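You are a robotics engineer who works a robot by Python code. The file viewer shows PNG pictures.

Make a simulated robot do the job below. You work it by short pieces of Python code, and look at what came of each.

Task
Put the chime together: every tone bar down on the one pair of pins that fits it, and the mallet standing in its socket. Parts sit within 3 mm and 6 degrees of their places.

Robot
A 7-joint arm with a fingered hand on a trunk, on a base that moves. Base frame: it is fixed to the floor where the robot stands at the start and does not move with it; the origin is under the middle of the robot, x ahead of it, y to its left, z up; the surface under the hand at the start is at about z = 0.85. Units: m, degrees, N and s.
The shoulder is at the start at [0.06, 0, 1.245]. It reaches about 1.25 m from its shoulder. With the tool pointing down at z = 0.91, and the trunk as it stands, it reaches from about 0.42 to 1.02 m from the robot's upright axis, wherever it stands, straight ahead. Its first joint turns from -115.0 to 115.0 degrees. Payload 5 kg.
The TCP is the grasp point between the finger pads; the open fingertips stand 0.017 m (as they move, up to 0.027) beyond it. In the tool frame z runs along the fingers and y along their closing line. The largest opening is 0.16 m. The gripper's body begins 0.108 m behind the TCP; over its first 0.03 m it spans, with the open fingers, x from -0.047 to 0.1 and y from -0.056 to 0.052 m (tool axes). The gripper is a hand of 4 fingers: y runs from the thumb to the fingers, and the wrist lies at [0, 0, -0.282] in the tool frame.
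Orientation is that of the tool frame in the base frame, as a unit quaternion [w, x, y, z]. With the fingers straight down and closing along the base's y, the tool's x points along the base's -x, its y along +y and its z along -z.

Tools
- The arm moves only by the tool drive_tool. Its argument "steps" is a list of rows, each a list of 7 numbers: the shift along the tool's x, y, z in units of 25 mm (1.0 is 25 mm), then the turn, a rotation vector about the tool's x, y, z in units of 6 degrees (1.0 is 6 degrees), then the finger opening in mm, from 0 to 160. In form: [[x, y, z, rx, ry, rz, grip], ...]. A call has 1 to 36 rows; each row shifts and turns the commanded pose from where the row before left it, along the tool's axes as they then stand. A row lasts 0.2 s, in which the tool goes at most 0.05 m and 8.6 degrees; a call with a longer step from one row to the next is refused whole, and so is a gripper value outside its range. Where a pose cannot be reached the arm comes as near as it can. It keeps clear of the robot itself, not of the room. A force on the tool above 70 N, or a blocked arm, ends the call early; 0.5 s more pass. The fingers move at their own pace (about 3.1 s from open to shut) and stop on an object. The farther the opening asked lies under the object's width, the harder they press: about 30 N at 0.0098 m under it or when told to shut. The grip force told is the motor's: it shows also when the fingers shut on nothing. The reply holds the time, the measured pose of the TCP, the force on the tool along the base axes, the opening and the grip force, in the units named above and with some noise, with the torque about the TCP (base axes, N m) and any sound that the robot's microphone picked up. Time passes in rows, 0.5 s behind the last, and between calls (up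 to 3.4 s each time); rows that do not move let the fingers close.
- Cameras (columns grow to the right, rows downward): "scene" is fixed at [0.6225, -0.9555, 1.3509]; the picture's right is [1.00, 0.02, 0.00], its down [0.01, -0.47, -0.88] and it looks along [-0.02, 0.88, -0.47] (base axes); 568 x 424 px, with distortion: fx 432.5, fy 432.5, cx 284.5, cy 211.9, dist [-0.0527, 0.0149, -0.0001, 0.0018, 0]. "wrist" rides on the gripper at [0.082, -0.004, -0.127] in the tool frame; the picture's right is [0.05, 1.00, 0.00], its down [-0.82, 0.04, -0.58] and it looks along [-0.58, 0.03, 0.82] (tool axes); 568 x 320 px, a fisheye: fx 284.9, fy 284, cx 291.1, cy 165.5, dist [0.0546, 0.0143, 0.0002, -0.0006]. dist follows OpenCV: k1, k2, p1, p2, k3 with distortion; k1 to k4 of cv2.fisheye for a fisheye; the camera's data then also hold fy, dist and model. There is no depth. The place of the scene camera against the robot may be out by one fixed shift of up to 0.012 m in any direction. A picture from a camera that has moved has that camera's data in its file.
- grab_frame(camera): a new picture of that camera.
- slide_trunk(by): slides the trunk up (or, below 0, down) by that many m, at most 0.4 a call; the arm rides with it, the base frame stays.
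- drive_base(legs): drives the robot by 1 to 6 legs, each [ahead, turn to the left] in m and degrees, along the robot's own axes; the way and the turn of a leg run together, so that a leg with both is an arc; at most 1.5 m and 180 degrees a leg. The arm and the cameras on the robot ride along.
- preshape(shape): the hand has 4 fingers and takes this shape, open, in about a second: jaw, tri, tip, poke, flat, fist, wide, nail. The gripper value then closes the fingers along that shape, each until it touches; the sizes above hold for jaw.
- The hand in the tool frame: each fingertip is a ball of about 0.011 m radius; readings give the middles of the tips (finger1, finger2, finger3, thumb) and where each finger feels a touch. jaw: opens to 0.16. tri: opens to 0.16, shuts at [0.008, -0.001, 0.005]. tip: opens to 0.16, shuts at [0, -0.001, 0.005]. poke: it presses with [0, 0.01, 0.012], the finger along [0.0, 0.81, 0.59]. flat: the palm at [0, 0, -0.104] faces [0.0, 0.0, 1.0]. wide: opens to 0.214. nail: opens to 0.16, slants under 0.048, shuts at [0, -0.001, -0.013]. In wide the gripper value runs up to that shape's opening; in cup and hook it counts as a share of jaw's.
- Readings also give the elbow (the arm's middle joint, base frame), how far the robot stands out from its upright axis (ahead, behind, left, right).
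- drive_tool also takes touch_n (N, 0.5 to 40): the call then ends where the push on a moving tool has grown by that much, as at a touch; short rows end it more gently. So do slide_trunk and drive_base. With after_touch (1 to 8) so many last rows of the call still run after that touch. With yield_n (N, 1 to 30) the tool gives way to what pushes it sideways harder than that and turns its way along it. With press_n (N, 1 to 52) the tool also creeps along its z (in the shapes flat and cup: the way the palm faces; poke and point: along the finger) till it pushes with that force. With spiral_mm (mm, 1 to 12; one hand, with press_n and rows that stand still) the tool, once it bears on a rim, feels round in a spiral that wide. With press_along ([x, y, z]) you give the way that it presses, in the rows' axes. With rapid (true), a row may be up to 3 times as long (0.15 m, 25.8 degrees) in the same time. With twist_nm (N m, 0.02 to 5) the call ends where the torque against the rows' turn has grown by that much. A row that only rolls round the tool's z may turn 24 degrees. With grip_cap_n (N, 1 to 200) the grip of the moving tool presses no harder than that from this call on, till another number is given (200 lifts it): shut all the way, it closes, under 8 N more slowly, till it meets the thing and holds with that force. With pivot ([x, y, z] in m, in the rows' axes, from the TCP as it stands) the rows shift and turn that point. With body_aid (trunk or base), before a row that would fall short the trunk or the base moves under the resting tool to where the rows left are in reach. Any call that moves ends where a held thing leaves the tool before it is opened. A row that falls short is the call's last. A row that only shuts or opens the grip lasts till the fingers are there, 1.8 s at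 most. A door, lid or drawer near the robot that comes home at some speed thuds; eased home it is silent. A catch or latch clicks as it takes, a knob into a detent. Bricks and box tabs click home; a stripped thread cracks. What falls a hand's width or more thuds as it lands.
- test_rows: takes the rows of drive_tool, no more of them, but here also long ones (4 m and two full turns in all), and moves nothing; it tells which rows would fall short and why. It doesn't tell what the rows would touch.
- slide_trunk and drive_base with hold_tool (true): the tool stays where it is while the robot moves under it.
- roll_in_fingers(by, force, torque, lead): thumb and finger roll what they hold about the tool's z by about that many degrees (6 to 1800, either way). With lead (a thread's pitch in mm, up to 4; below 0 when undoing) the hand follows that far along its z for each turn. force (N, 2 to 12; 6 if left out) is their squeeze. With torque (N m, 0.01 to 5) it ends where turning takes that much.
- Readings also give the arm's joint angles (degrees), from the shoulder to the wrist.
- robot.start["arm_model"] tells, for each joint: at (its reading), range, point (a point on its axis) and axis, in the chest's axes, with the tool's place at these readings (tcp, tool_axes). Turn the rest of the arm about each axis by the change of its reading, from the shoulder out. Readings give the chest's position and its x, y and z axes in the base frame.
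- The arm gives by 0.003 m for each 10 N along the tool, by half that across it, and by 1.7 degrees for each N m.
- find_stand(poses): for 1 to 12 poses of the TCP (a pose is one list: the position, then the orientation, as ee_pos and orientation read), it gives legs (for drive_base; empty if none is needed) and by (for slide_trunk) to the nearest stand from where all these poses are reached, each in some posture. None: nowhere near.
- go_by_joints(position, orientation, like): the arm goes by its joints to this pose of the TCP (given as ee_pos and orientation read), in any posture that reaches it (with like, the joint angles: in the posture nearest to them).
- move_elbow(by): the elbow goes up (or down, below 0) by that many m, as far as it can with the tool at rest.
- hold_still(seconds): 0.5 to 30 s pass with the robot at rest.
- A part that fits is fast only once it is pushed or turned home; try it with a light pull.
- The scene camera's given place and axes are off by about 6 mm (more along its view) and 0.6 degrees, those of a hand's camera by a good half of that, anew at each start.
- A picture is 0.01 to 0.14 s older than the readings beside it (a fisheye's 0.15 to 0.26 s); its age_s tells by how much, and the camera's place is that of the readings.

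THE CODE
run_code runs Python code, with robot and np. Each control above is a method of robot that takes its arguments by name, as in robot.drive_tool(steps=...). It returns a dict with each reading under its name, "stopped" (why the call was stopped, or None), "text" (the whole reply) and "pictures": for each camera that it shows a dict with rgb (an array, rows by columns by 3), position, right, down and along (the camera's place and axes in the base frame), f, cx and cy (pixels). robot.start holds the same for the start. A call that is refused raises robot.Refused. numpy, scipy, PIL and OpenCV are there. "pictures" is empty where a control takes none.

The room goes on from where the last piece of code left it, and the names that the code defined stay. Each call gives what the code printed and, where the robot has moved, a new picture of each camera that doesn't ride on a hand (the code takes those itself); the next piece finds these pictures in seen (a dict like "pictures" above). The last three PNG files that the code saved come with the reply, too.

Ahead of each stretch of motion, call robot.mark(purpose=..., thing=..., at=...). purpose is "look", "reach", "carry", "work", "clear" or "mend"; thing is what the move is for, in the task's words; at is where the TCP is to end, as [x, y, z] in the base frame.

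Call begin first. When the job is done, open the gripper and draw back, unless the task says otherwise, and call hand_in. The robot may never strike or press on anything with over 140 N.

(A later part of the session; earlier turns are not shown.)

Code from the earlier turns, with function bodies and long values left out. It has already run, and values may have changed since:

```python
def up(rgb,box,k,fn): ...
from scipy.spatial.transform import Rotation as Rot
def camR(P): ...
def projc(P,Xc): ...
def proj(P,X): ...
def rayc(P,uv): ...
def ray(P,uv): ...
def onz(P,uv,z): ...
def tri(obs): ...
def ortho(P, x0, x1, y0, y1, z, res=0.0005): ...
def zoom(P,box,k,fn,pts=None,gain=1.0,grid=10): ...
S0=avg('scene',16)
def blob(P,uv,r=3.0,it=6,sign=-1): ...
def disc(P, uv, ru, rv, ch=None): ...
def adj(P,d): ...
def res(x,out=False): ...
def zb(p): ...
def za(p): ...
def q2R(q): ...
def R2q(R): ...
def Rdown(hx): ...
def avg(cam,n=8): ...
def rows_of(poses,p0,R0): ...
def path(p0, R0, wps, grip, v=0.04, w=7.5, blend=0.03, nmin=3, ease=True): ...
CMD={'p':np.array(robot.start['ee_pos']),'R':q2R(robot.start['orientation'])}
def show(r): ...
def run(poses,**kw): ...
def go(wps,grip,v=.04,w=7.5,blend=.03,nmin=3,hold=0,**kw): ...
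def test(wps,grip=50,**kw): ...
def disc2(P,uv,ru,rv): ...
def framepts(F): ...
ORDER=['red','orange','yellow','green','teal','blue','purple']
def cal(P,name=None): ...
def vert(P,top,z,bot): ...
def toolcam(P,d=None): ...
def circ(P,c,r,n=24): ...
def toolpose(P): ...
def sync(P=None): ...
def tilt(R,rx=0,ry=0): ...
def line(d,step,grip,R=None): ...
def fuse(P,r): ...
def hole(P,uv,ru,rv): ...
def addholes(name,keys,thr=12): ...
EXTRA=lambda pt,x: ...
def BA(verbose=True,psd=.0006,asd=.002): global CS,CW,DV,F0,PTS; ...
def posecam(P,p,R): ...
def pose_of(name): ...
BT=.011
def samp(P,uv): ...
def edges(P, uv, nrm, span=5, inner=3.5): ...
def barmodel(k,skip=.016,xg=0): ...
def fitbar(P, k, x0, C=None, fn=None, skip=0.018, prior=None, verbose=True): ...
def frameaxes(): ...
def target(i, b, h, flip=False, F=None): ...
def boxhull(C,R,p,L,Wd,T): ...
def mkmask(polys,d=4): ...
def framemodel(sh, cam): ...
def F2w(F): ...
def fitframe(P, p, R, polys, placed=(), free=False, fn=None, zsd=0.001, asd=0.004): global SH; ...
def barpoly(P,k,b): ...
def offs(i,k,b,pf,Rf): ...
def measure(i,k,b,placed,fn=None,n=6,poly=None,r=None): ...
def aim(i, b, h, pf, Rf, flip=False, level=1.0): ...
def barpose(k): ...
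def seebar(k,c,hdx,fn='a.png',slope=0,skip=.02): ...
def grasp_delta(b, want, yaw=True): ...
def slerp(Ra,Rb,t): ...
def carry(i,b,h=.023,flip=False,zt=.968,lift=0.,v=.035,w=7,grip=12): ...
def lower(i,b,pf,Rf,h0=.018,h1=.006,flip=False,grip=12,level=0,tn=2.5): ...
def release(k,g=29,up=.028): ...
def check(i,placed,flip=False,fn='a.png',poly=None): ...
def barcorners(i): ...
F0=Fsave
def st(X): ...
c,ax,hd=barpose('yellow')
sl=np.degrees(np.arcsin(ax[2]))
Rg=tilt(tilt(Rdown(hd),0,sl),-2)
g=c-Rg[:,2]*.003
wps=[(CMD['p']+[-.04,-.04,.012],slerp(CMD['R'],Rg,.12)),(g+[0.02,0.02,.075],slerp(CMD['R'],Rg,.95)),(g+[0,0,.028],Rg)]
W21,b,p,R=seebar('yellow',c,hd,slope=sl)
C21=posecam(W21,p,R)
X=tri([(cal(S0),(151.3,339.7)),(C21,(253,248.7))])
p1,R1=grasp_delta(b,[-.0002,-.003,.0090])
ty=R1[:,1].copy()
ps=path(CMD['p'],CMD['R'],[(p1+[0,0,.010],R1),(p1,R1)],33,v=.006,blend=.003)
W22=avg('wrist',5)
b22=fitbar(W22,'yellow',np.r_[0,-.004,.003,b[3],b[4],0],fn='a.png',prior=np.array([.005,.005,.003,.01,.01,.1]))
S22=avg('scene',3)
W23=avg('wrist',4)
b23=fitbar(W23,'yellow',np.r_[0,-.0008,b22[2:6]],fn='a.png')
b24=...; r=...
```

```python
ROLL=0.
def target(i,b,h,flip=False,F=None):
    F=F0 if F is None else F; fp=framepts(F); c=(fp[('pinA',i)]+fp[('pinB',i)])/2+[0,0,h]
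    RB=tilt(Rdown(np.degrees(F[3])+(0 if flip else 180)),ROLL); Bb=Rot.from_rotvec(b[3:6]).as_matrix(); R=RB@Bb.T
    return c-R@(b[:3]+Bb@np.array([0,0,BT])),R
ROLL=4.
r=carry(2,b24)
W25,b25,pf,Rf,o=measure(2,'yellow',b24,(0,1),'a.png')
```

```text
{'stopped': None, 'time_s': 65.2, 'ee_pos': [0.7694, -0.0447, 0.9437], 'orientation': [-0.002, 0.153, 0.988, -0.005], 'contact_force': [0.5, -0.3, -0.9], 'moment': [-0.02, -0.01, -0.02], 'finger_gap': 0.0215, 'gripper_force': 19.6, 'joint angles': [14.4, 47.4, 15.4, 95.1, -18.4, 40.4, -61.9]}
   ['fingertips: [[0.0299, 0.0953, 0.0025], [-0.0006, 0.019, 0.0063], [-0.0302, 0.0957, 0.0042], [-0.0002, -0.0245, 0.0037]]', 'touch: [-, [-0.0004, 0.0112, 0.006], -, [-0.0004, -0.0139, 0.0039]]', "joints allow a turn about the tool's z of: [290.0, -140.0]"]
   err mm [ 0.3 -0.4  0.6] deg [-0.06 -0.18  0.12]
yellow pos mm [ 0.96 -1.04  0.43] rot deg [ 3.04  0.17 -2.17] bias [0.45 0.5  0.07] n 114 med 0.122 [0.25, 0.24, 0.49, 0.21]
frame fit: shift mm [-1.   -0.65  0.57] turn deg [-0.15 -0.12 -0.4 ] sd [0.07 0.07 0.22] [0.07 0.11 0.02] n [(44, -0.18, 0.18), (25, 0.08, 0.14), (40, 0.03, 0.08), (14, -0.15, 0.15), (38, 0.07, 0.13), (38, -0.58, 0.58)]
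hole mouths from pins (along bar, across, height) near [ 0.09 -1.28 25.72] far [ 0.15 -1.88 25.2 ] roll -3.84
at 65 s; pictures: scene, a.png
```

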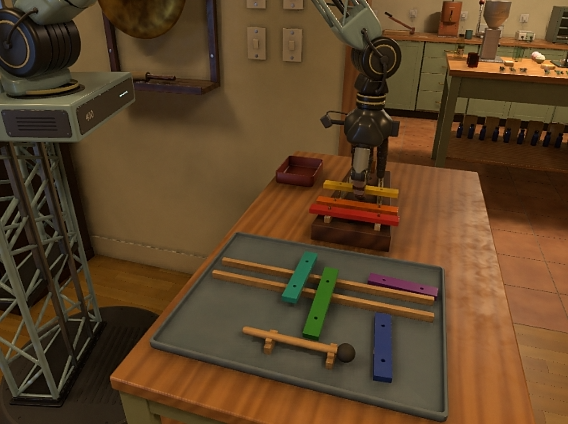

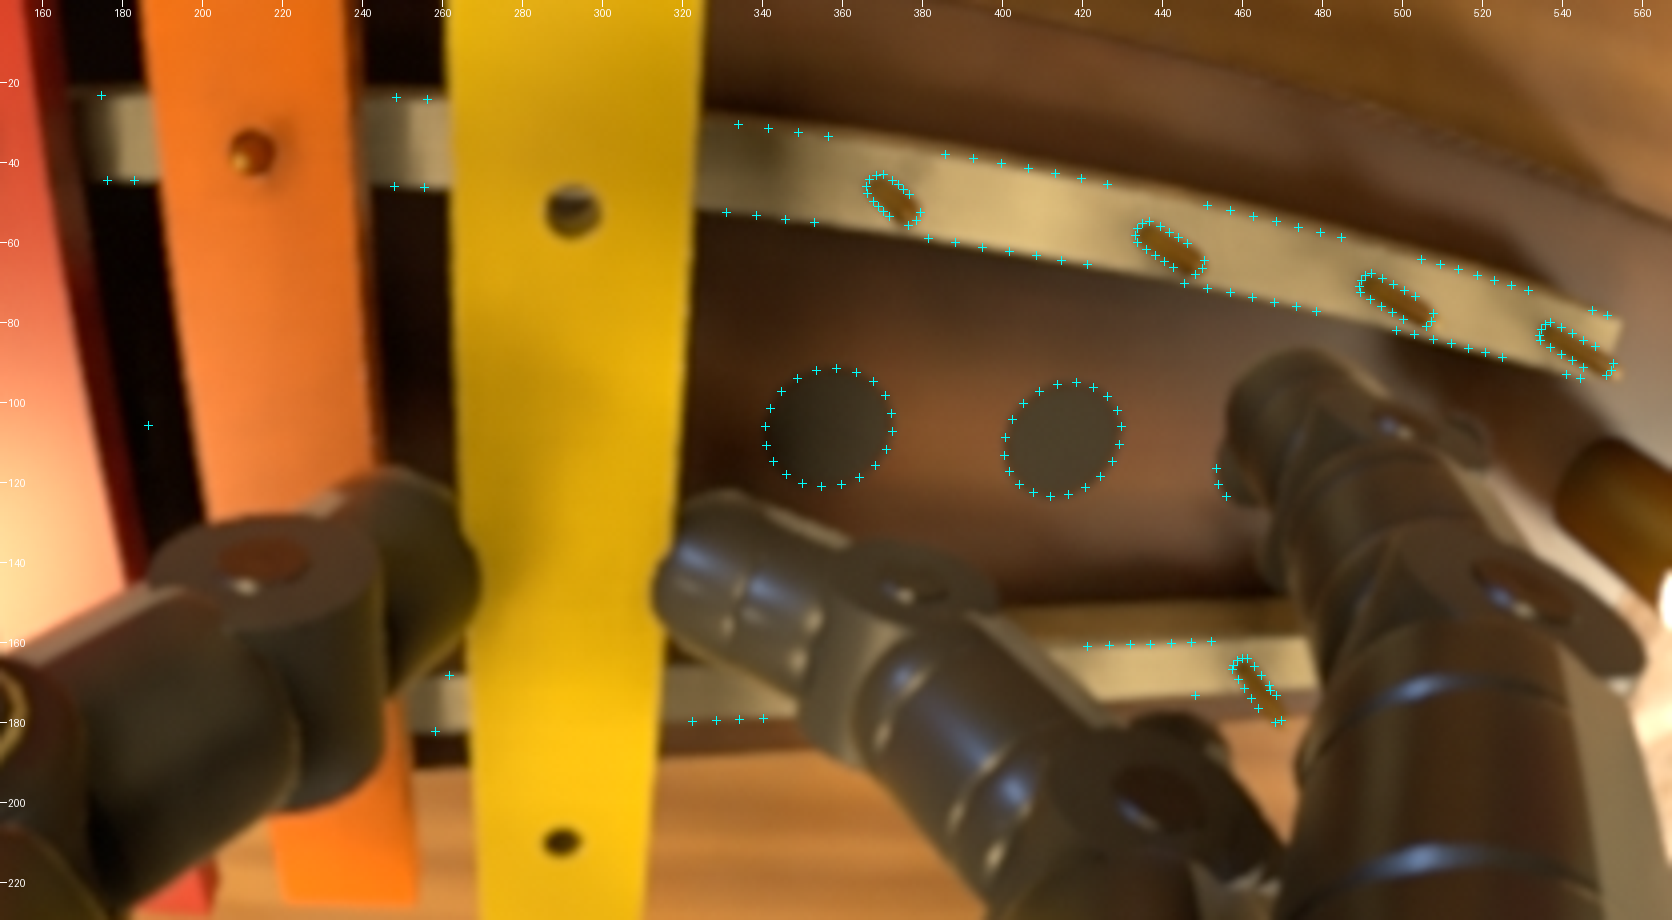

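```python
pa,Ra=aim(2,b25,.0195,pf,Rf,level=0)
r=go([(pa,Ra)],12,v=.005,nmin=2,hold=1)
W26,b26,pf,Rf,o=measure(2,'yellow',b25,(0,1),'a.png')
if np.abs(o[:,:2]).max()<.9:
    r=lower(2,b26,pf,Rf,h0=.0175,h1=.007)
    W27,b27,pf,Rf,o=measure(2,'yellow',b26,(0,1),'a.png')
    S27=avg('scene',3); zoom(S27,(295,150,425,240),10,'c.png',gain=1.6)
```

```text
aim: shift mm [ 0.3   1.56 -5.96] turn [-0.   -0.    0.37]
{'stopped': None, 'time_s': 66.2, 'ee_pos': [0.7692, -0.044, 0.9374], 'orientation': [-0.002, 0.154, 0.988, -0.005], 'contact_force': [-0.5, -0.2, -0.7], 'moment': [0.03, -0.02, 0.01], 'finger_gap': 0.0215, 'gripper_force': 20.2, 'joint angles': [14.1, 47.9, 15.2, 95.0, -18.6, 39.9, -61.6]}
   ['fingertips: [[0.0299, 0.0953, 0.0025], [-0.0006, 0.019, 0.0063], [-0.0302, 0.0957, 0.0042], [-0.0002, -0.0245, 0.0037]]', 'touch: [-, [-0.0003, 0.012, 0.0061], -, [0.0, -0.014, 0.0042]]', "joints allow a turn about the tool's z of: [290.0, -140.0]"]
   err mm [-0.2 -1.3  0.2] deg [-0.06 -0.18 -0.36]
yellow pos mm [ 1.15 -1.03  0.26] rot deg [ 3.3   0.22 -2.18] bias [0.26 0.5  0.04] n 115 med 0.131 [0.27, 0.18, 0.17, 0.17]
frame fit: shift mm [0.14 0.21 0.63] turn deg [-0.15 -0.04  0.  ] sd [0.07 0.07 0.18] [0.06 0.1  0.02] n [(41, -0.15, 0.16), (25, 0.17, 0.18), (41, -0.02, 0.09), (17, -0.19, 0.27), (38, 0.03, 0.12), (40, -0.46, 0.57)]
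hole mouths from pins (along bar, across, height) near [-0.2   0.48 20.2 ] far [-0.14  0.49 19.44] roll -4.08
aim: shift mm [ 0.03 -0.51 -2.32] turn [-0. -0. -0.]
{'stopped': "stopped in row 6: the force on the tool changed by as much as was asked; the commanded pose now lies on the row's line, as far along as the tool got", 'time_s': 68.0, 'ee_pos': [0.7697, -0.0442, 0.931], 'orientation': [-0.002, 0.154, 0.988, -0.005], 'contact_force': [0.2, -0.6, -1.5], 'moment': [0.01, -0.03, 0.01], 'finger_gap': 0.0219, 'gripper_force': 19.7, 'joint angles': [14.0, 48.5, 15.0, 94.9, -18.7, 39.4, -61.5]}
   ['fingertips: [[0.0299, 0.0953, 0.0025], [-0.0003, 0.0201, 0.0058], [-0.0302, 0.0957, 0.0042], [0.0, -0.0232, 0.0028]]', 'touch: [-, [-0.0006, 0.0119, 0.0056], -, [0.0001, -0.0145, 0.0035]]', "joints allow a turn about the tool's z of: [290.0, -140.0]", "stopped in row 6: the force on the tool changed by as much as was asked; the commanded pose now lies on the row's line, as far along as the tool got"]
   err mm [ 0.3 -0.9  6.7] deg [-0.06 -0.18 -0.36]
yellow pos mm [ 1.02 -0.51  0.43] rot deg [ 3.95  0.24 -2.08] bias [0.3  0.53 0.14] n 115 med 0.132 [0.23, 0.11, 0.12, 0.16]
frame fit: shift mm [-0.33 -0.03 -0.1 ] turn deg [-0.22  0.03  0.01] sd [0.06 0.06 0.16] [0.06 0.1  0.02] n [(35, -0.14, 0.15), (25, 0.14, 0.17), (41, 0.04, 0.08), (12, -0.16, 0.2), (35, 0.01, 0.1), (39, -0.74, 0.81)]
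hole mouths from pins (along bar, across, height) near [ 0.15  0.41 12.33] far [ 0.21  0.24 11.45] roll -4.87
at 68 s; pictures: scene, a.png, c.png
```

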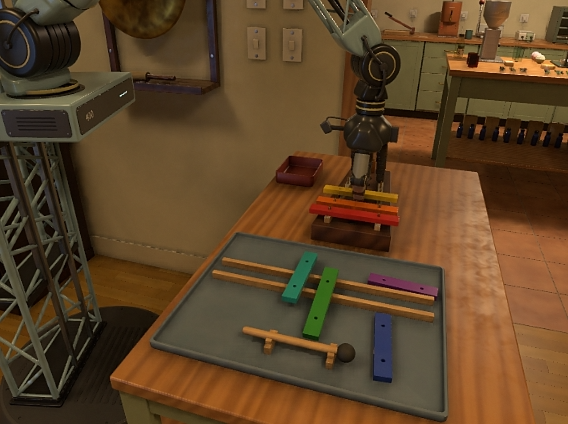

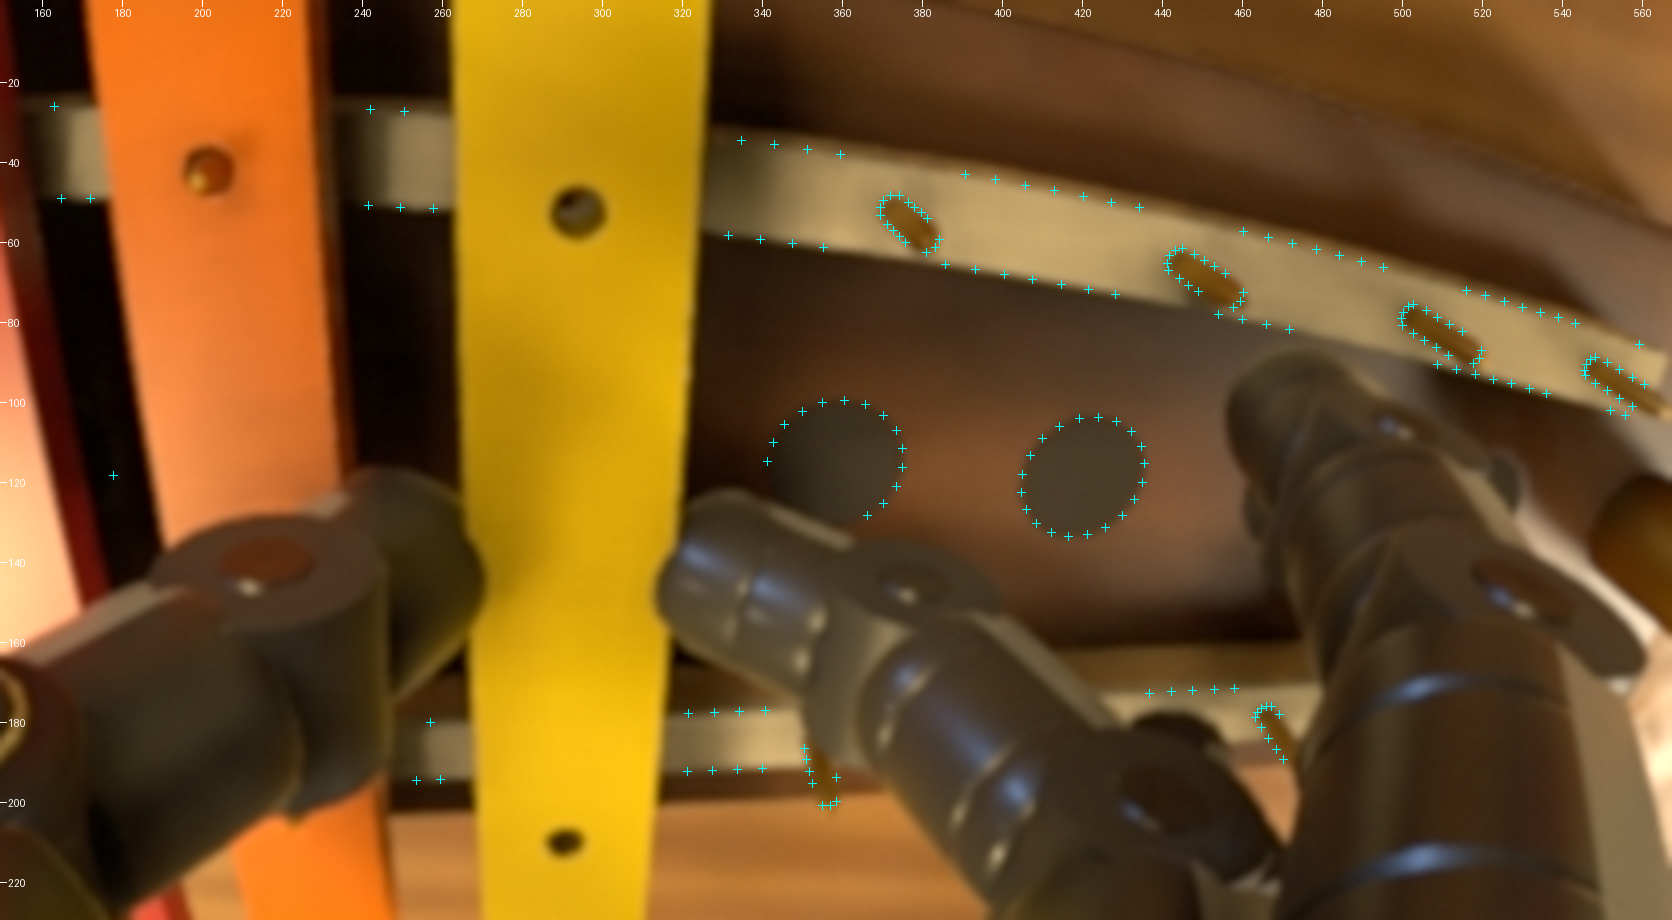

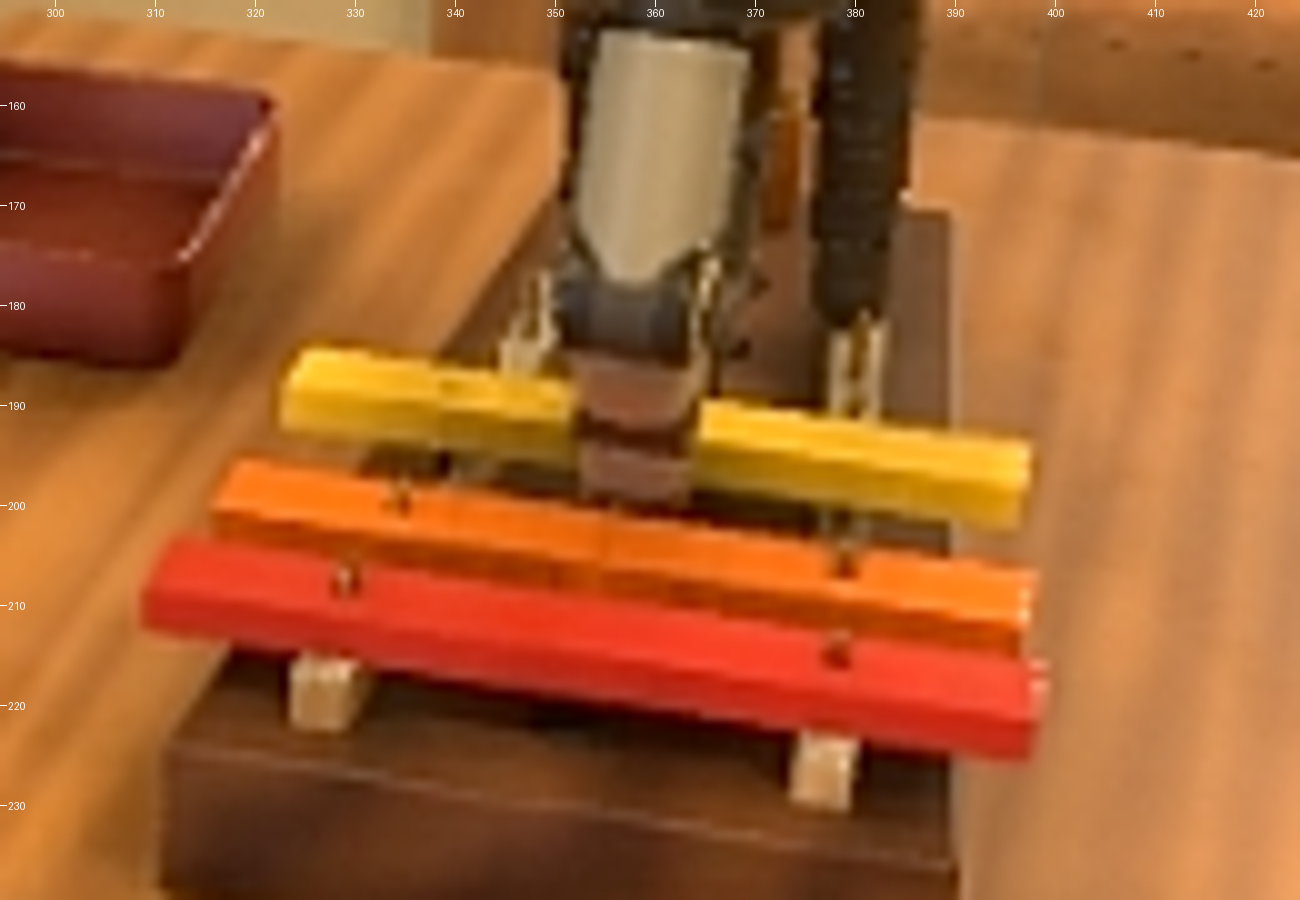

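```python
r=release('yellow'); W28=check(2,(0,1,2),fn='b.png')
S28=avg('scene',3); zoom(S28,(300,170,410,235),14,'c.png',gain=1.5,pts=proj(cal(S28),np.vstack([barcorners(i) for i in range(3)])))
```

```text
{'stopped': None, 'time_s': 70.1, 'ee_pos': [0.7707, -0.0453, 0.958], 'orientation': [-0.002, 0.153, 0.988, -0.005], 'contact_force': [0.8, -0.2, -0.8], 'moment': [0.03, 0.02, 0.02], 'finger_gap': 0.0308, 'gripper_force': 0.0, 'joint angles': [14.6, 46.2, 15.8, 95.1, -18.1, 41.6, -62.1]}
   ['fingertips: [[0.03, 0.1216, -0.0131], [-0.0003, 0.0277, 0.007], [-0.0298, 0.1229, -0.0128], [0.0, -0.0292, 0.004]]', "joints allow a turn about the tool's z of: [290.0, -140.0]"]
   err mm [ 1.  -1.1 -1. ] deg [0.   0.   0.11]
frame fit: shift mm [-0.88  0.29  0.47] turn deg [-0.05 -0.22 -0.  ] sd [0.08 0.08 0.22] [0.07 0.1  0.02] n [(49, -0.11, 0.15), (25, 0.09, 0.09), (40, -0.0, 0.08), (15, 0.2, 0.31), (42, 0.01, 0.1), (41, -0.23, 0.27)]
yellow pos mm [ 1.13 -1.5  39.2 ] rot deg [ 0.09  0.9  -2.09] bias [-0.02  0.02  0.21] n 136 med 0.174 [0.28, 0.07, 0.26, 0.26]
hole mouths from pins (along bar, across, height) near [ 0.2  -0.81  1.75] far [ 0.25 -0.9   0.38] roll -0.72
at 70 s; pictures: scene, b.png, c.png
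```

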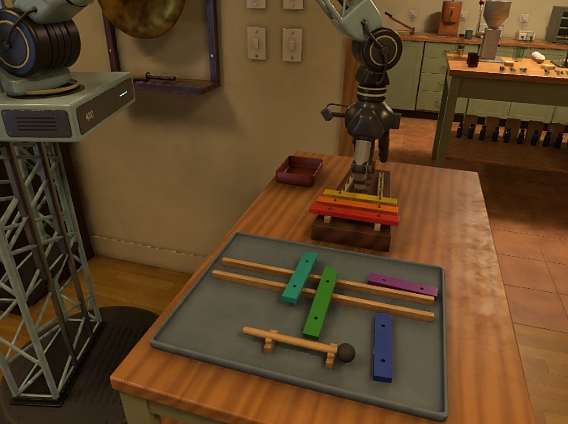

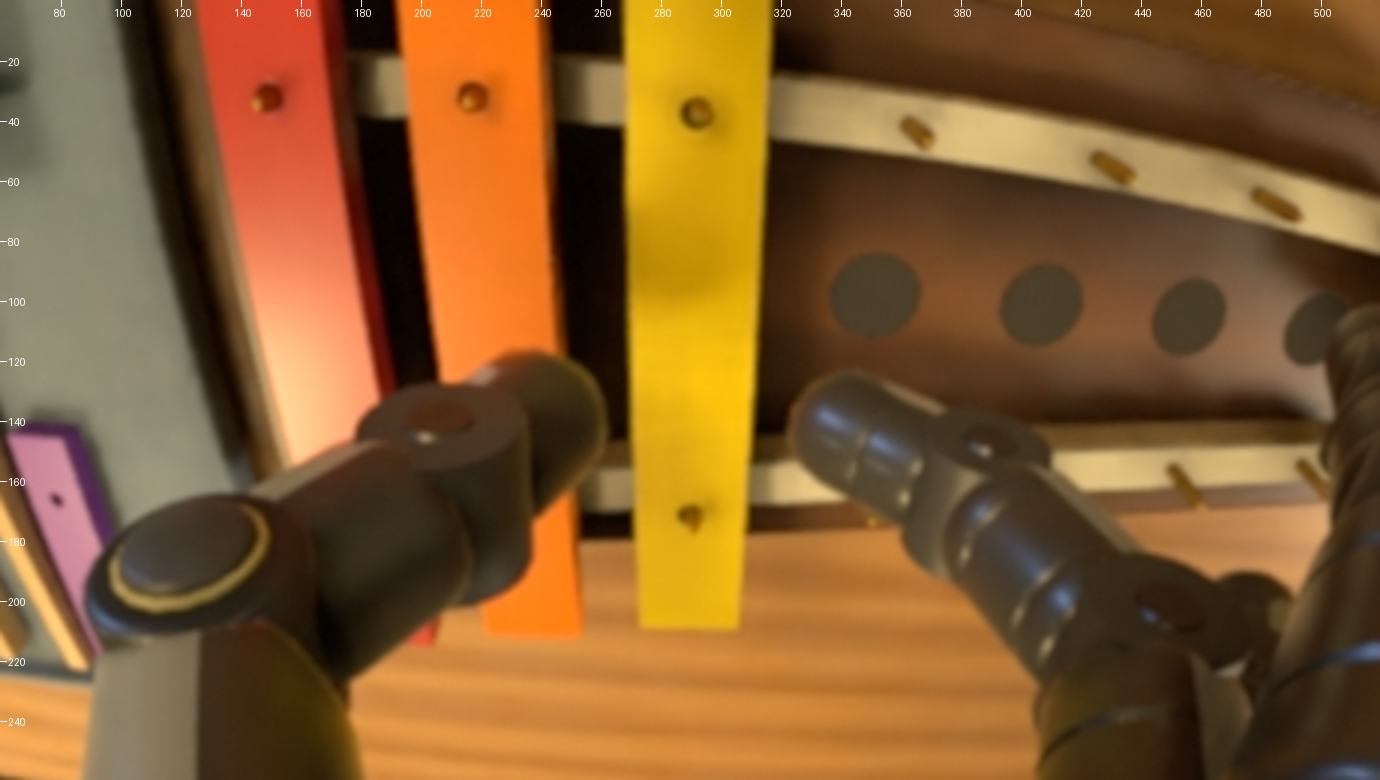

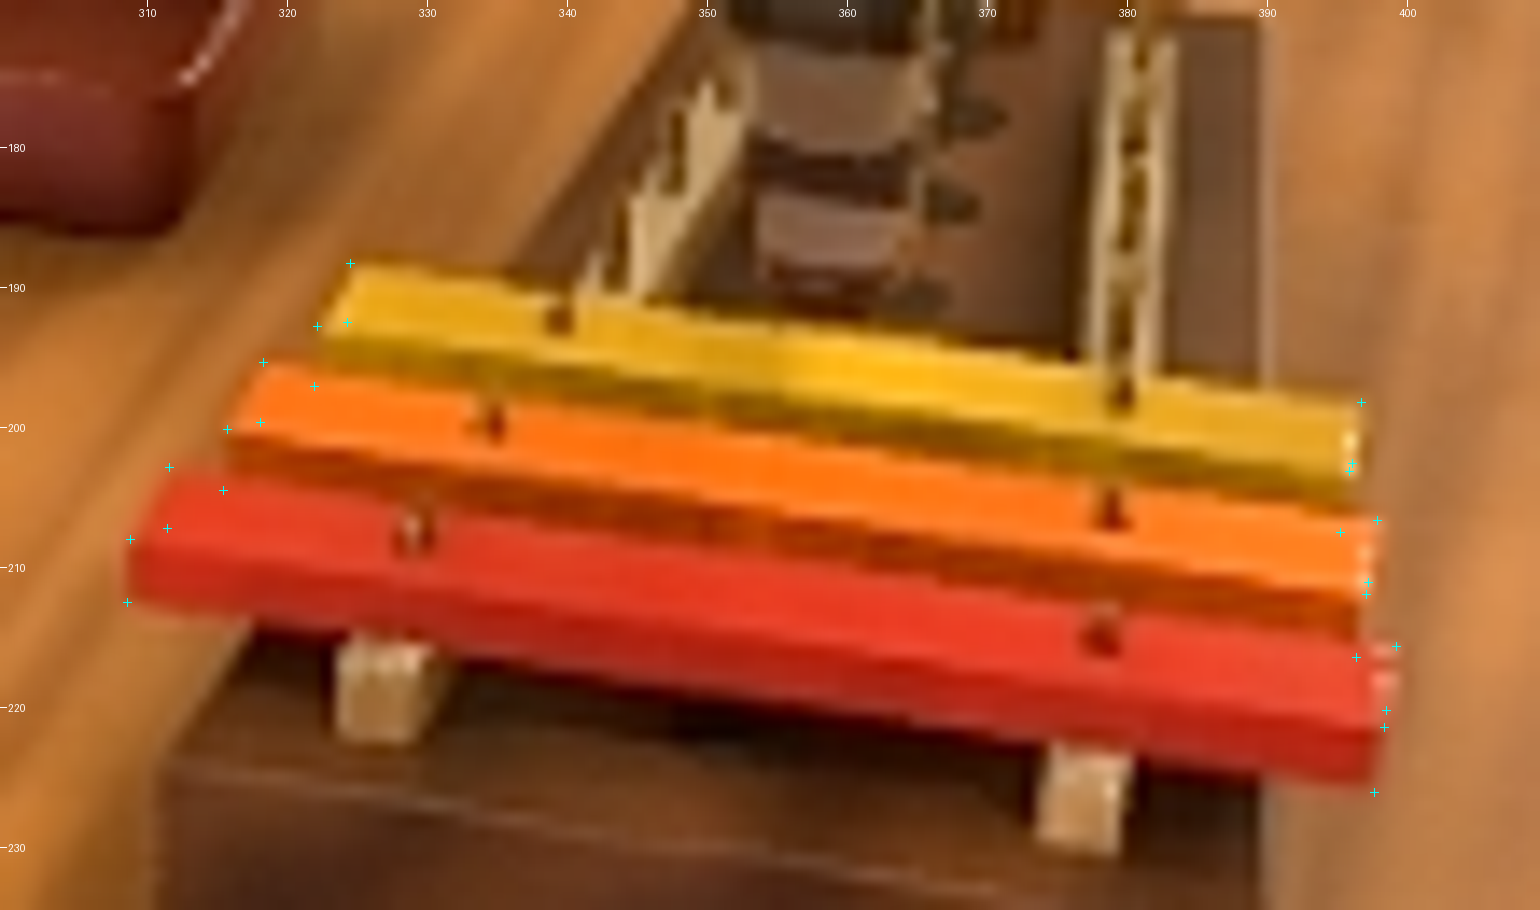

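```python
c,ax,hd=barpose('green'); sl=np.degrees(np.arcsin(ax[2])); Rg=tilt(tilt(Rdown(hd),0,5),-3.5); g=c-Rg[:,2]*.003
wps=[(CMD['p']+[-.012,-.05,.01],slerp(CMD['R'],Rg,.14)),(g+[0.005,0.02,.07],slerp(CMD['R'],Rg,.95)),(g+[0,0,.028],Rg)]
robot.mark(purpose='reach',thing='green tone bar',at=[float(v) for v in g])
r=go(wps,33,hold=1)
W29,b,p,R=seebar('green',c,hd,slope=sl)
zoom(W29,(60,0,520,290),3,'b.png',grid=20,gain=1.3)
```

```text
{'stopped': None, 'time_s': 73.7, 'ee_pos': [0.6684, -0.3679, 0.9097], 'orientation': [-0.005, 0.798, 0.601, 0.053], 'contact_force': [0.3, -0.2, -0.4], 'moment': [-0.01, 0.03, 0.01], 'finger_gap': 0.0307, 'gripper_force': 0.0, 'joint angles': [34.3, 48.7, 1.1, 96.4, 9.1, 33.7, -25.2]}
   ['fingertips: [[0.0302, 0.124, -0.0132], [-0.0003, 0.0277, 0.007], [-0.0298, 0.1248, -0.0144], [0.0, -0.0292, 0.004]]', "joints allow a turn about the tool's z of: [240.0, -200.0]"]
   err mm [ 1.6 -0.3 -0.1] deg [ 0.27  0.23 -0.  ]
green pos mm [-2.64 -2.91 30.46] rot deg [3.1  3.   0.54] bias [0.15 0.64 0.01] n 110 med 0.092 [0.19, 0.05, 0.39, 0.07]
expected [-2.57 -2.93 31.06] [3.09 2.96 0.12]
at 74 s; pictures: scene, a.png, b.png
```

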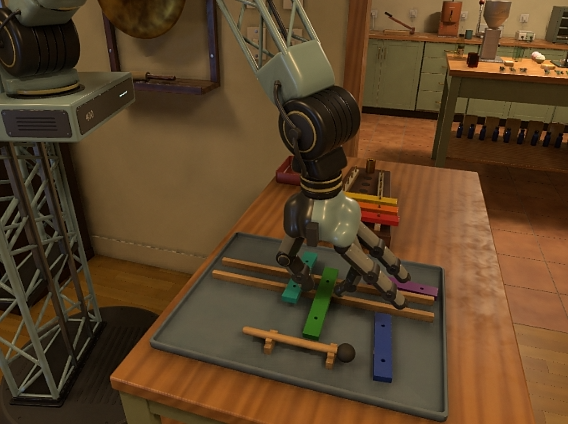

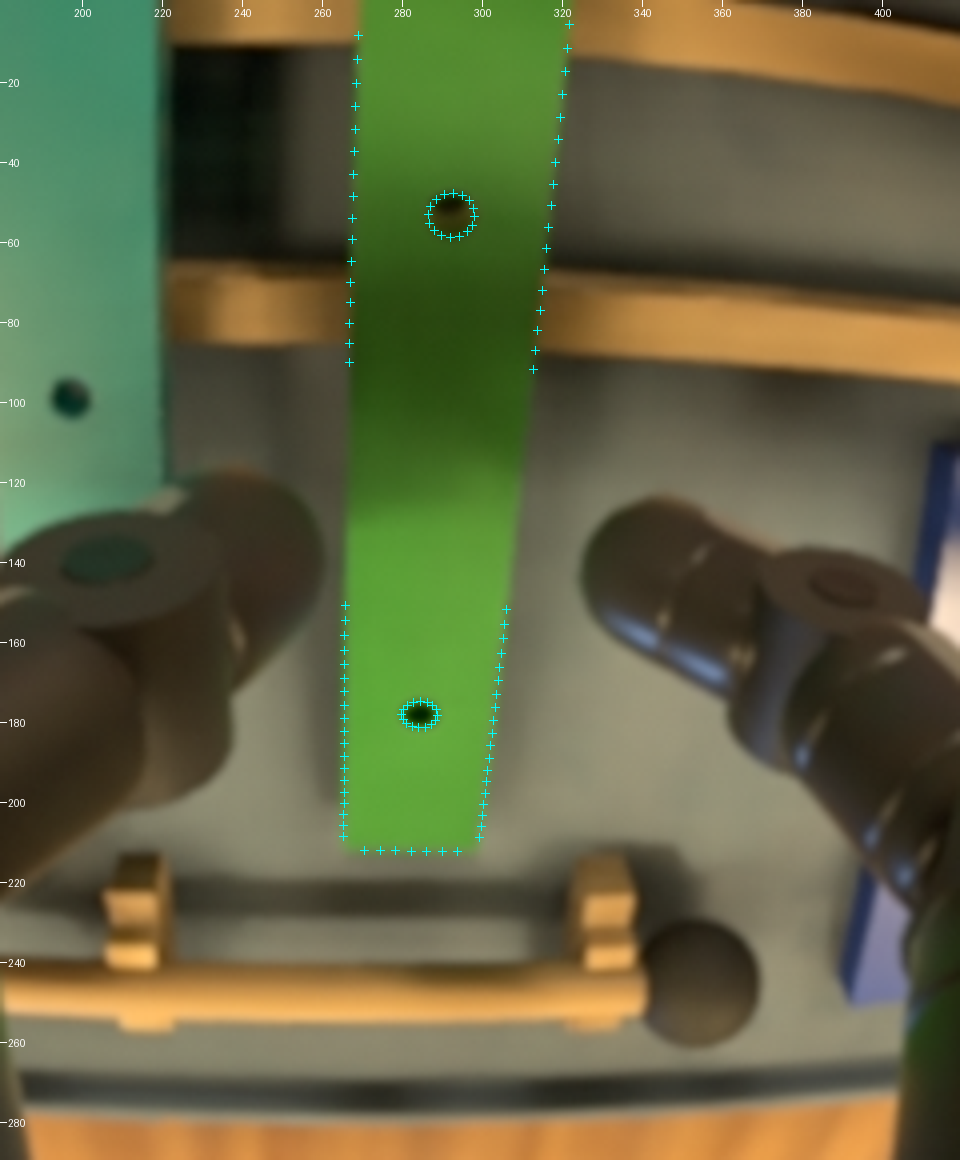

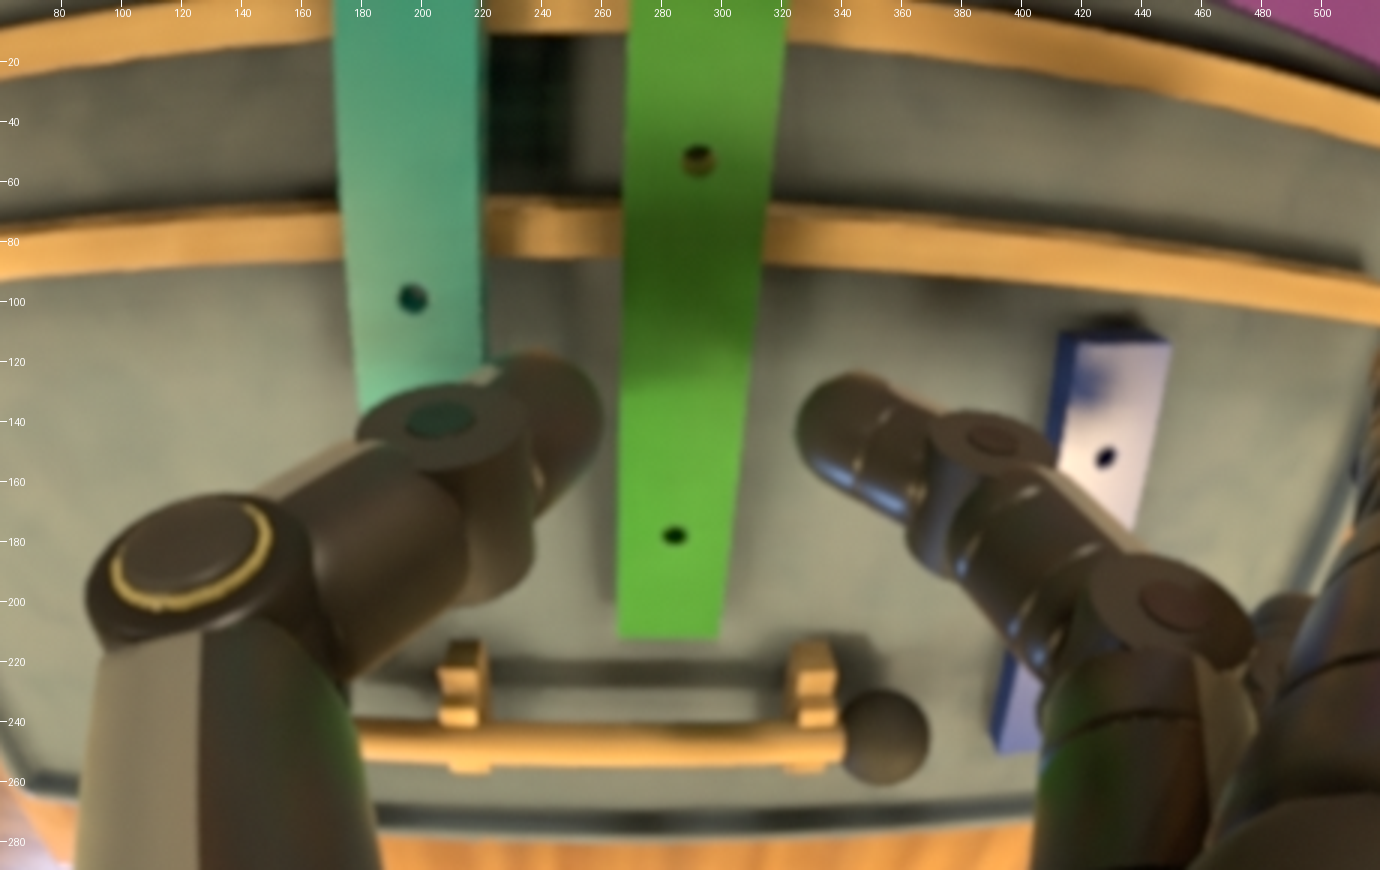

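```python
def pick(k,b,want,op=33,lift=.035,cap=20,to=None):
    pg,Rg=grasp_delta(b,want)
    ps=path(CMD['p'],CMD['R'],[(pg+[0,0,.013],Rg),(pg,Rg)],op,v=.007,blend=.004)
    r=run(ps,touch_n=4)
    if r['stopped']: return None
    r=run([(pg,Rg,12)]*2,grip_cap_n=cap)
    P=avg('wrist',4); bb=fitbar(P,k,np.r_[want[0],-.0008,want[2],b[3],b[4],0],fn='a.png')
    if bb[2]<.0045 and r['gripper_force']>.7*cap:
        robot.mark(purpose='carry',thing=k+' tone bar',at=[float(v) for v in target(ORDER.index(k),bb,.012)[0]])
        r=go([(CMD['p']+[0,0,lift],CMD['R'])],12,v=.011)
        P=avg('wrist',4); bb=fitbar(P,k,bb,fn='a.png')
    return bb
b30=pick('green',b,[.0003,-.002,.0032])
```

```text
{'stopped': None, 'time_s': 75.4, 'ee_pos': [0.6696, -0.3697, 0.8818], 'orientation': [-0.004, 0.8, 0.598, 0.052], 'contact_force': [0.6, 0.2, -0.8], 'moment': [0.0, -0.01, 0.03], 'finger_gap': 0.0309, 'gripper_force': 0.2, 'joint angles': [34.4, 51.1, 1.2, 95.7, 9.3, 31.9, -25.1]}
   ['fingertips: [[0.0302, 0.124, -0.0132], [-0.0003, 0.0277, 0.007], [-0.0298, 0.1248, -0.0144], [0.0, -0.0292, 0.004]]', "joints allow a turn about the tool's z of: [240.0, -200.0]"]
   err mm [ 2.2 -1.3 -0.6] deg [0.08 0.23 0.11]
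{'stopped': None, 'time_s': 76.9, 'ee_pos': [0.6694, -0.3696, 0.8814], 'orientation': [-0.004, 0.8, 0.598, 0.052], 'contact_force': [0.5, 0.6, -0.2], 'moment': [0.01, -0.02, -0.01], 'finger_gap': 0.0211, 'gripper_force': 19.4, 'joint angles': [34.4, 51.2, 1.2, 95.7, 9.3, 31.9, -25.1]}
   ['mean force: [0.16, -0.11, -0.06]', 'fingertips: [[0.0303, 0.1067, -0.0009], [-0.0005, 0.0196, 0.0064], [-0.03, 0.105, -0.0005], [0.0001, -0.023, 0.0043]]', 'touch: [-, [0.0006, 0.0118, 0.0057], -, [-0.0001, -0.0139, 0.0037]]', "joints allow a turn about the tool's z of: [240.0, -200.0]"]
   err mm [ 2.  -1.2 -1. ] deg [0.08 0.23 0.11]
green pos mm [-0.03 -0.4   2.86] rot deg [ 3.72  2.73 -0.06] bias [0.23 0.53 0.02] n 112 med 0.121 [0.2, 1.27, 0.2, 0.17]
{'stopped': None, 'time_s': 78.6, 'ee_pos': [0.6697, -0.3692, 0.9173], 'orientation': [-0.004, 0.8, 0.598, 0.052], 'contact_force': [-0.3, 0.1, -1.4], 'moment': [-0.02, 0.01, -0.01], 'finger_gap': 0.0211, 'gripper_force': 19.7, 'joint angles': [34.2, 48.0, 0.9, 96.3, 9.1, 34.4, -24.7]}
   ['fingertips: [[0.0302, 0.0957, 0.0044], [-0.0005, 0.0196, 0.0064], [-0.03, 0.0935, 0.0045], [0.0001, -0.023, 0.0043]]', 'touch: [-, [0.0003, 0.0121, 0.0065], -, [0.0001, -0.0141, 0.004]]', "joints allow a turn about the tool's z of: [240.0, -200.0]"]
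   err mm [ 2.3 -0.8 -0.1] deg [0.08 0.23 0.11]
green pos mm [-0.36 -0.35  3.84] rot deg [ 2.66  2.01 -0.01] bias [0.18 0.56 0.  ] n 112 med 0.2 [0.27, 1.74, 0.15, 0.14]
at 79 s; pictures: scene, a.png
```

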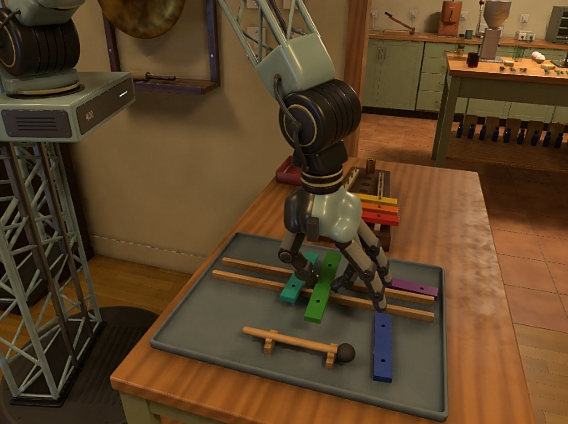

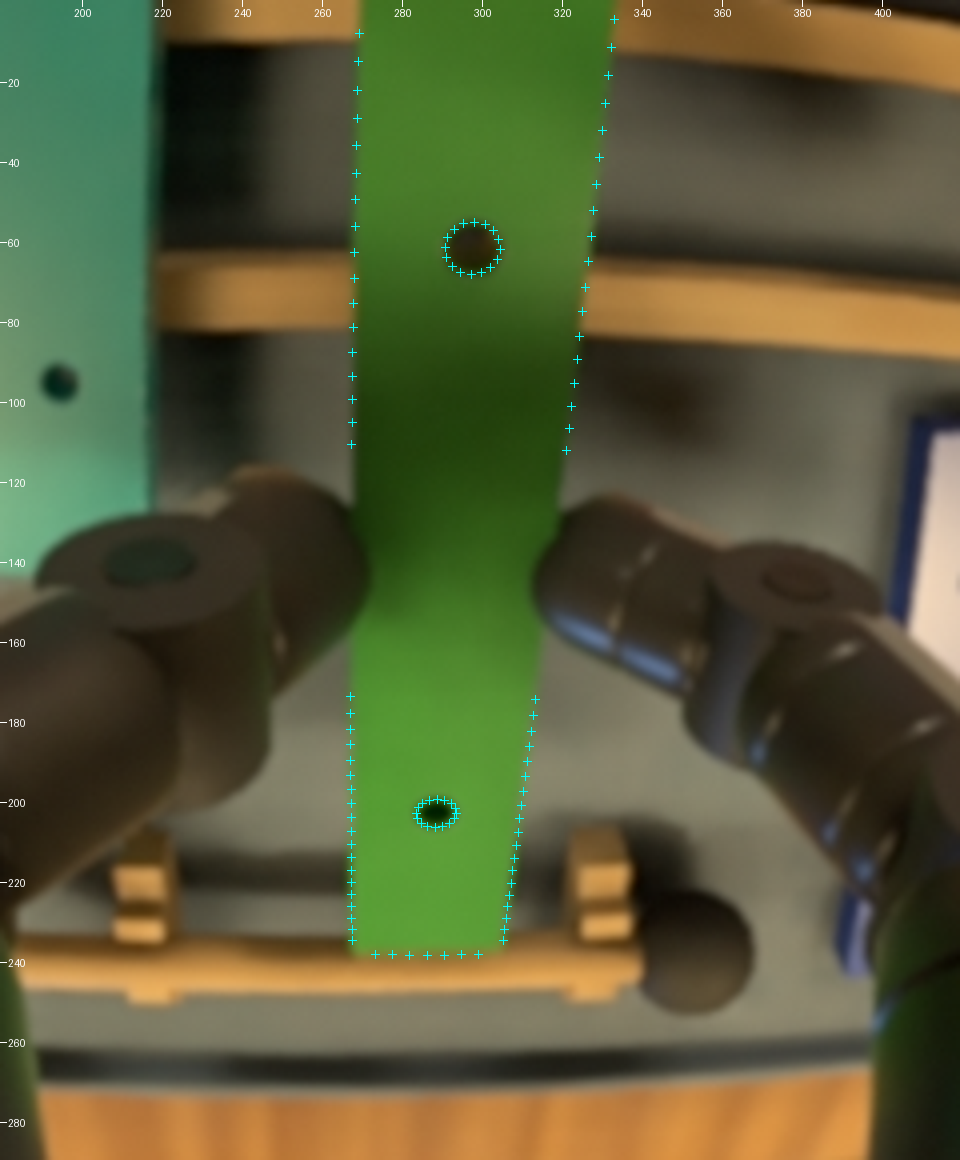

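```python
ROLL=2.
bm=b30.copy(); bm[2]=.003; bm[3]=np.radians(3.3); bm[4]=np.radians(2.6)
r=carry(3,bm,h=.0215)
W31,b31,pf,Rf,o=measure(3,'green',bm,(0,1,2),'a.png')
_=fitbar(W31,'green',b31,fn='b.png')
```

```text
{'stopped': None, 'time_s': 82.1, 'ee_pos': [0.7794, -0.0042, 0.944], 'orientation': [0.021, 0.131, 0.991, 0.011], 'contact_force': [0.4, 0.2, -1.8], 'moment': [-0.01, 0.03, 0.0], 'finger_gap': 0.0211, 'gripper_force': 19.8, 'joint angles': [12.7, 47.2, 16.9, 96.0, -19.2, 37.0, -61.0]}
   ['fingertips: [[0.0302, 0.0957, 0.0044], [-0.0005, 0.0196, 0.0064], [-0.03, 0.0935, 0.0045], [0.0001, -0.023, 0.0043]]', 'touch: [-, [0.0, 0.0129, 0.0058], -, [0.0005, -0.0126, 0.0041]]', "joints allow a turn about the tool's z of: [290.0, -140.0]"]
   err mm [0.8 0.3 0.6] deg [0.36 0.3  0.39]
green pos mm [ 0.68 -0.38  1.2 ] rot deg [ 3.97  3.83 -0.19] bias [ 0.42  0.45 -0.41] n 111 med 0.185 [0.35, 0.22, 0.15, 0.28]
frame fit: shift mm [-1.68 -1.03  0.99] turn deg [-0.21 -0.11 -0.27] sd [0.07 0.09 0.22] [0.07 0.11 0.03] n [(48, -0.13, 0.14), (19, 0.21, 0.21), (28, -0.01, 0.08), (8, -0.44, 0.57), (31, 0.1, 0.16), (31, 0.14, 0.3)]
hole mouths from pins (along bar, across, height) near [-1.61 -2.   26.2 ] far [-1.59 -1.6  23.94] roll -2.71
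green pos mm [ 0.7  -0.38  1.16] rot deg [ 4.17  3.86 -0.2 ] bias [ 0.43  0.45 -0.41] n 111 med 0.189 [0.34, 0.24, 0.15, 0.28]
at 82 s; pictures: scene, a.png, b.png
```

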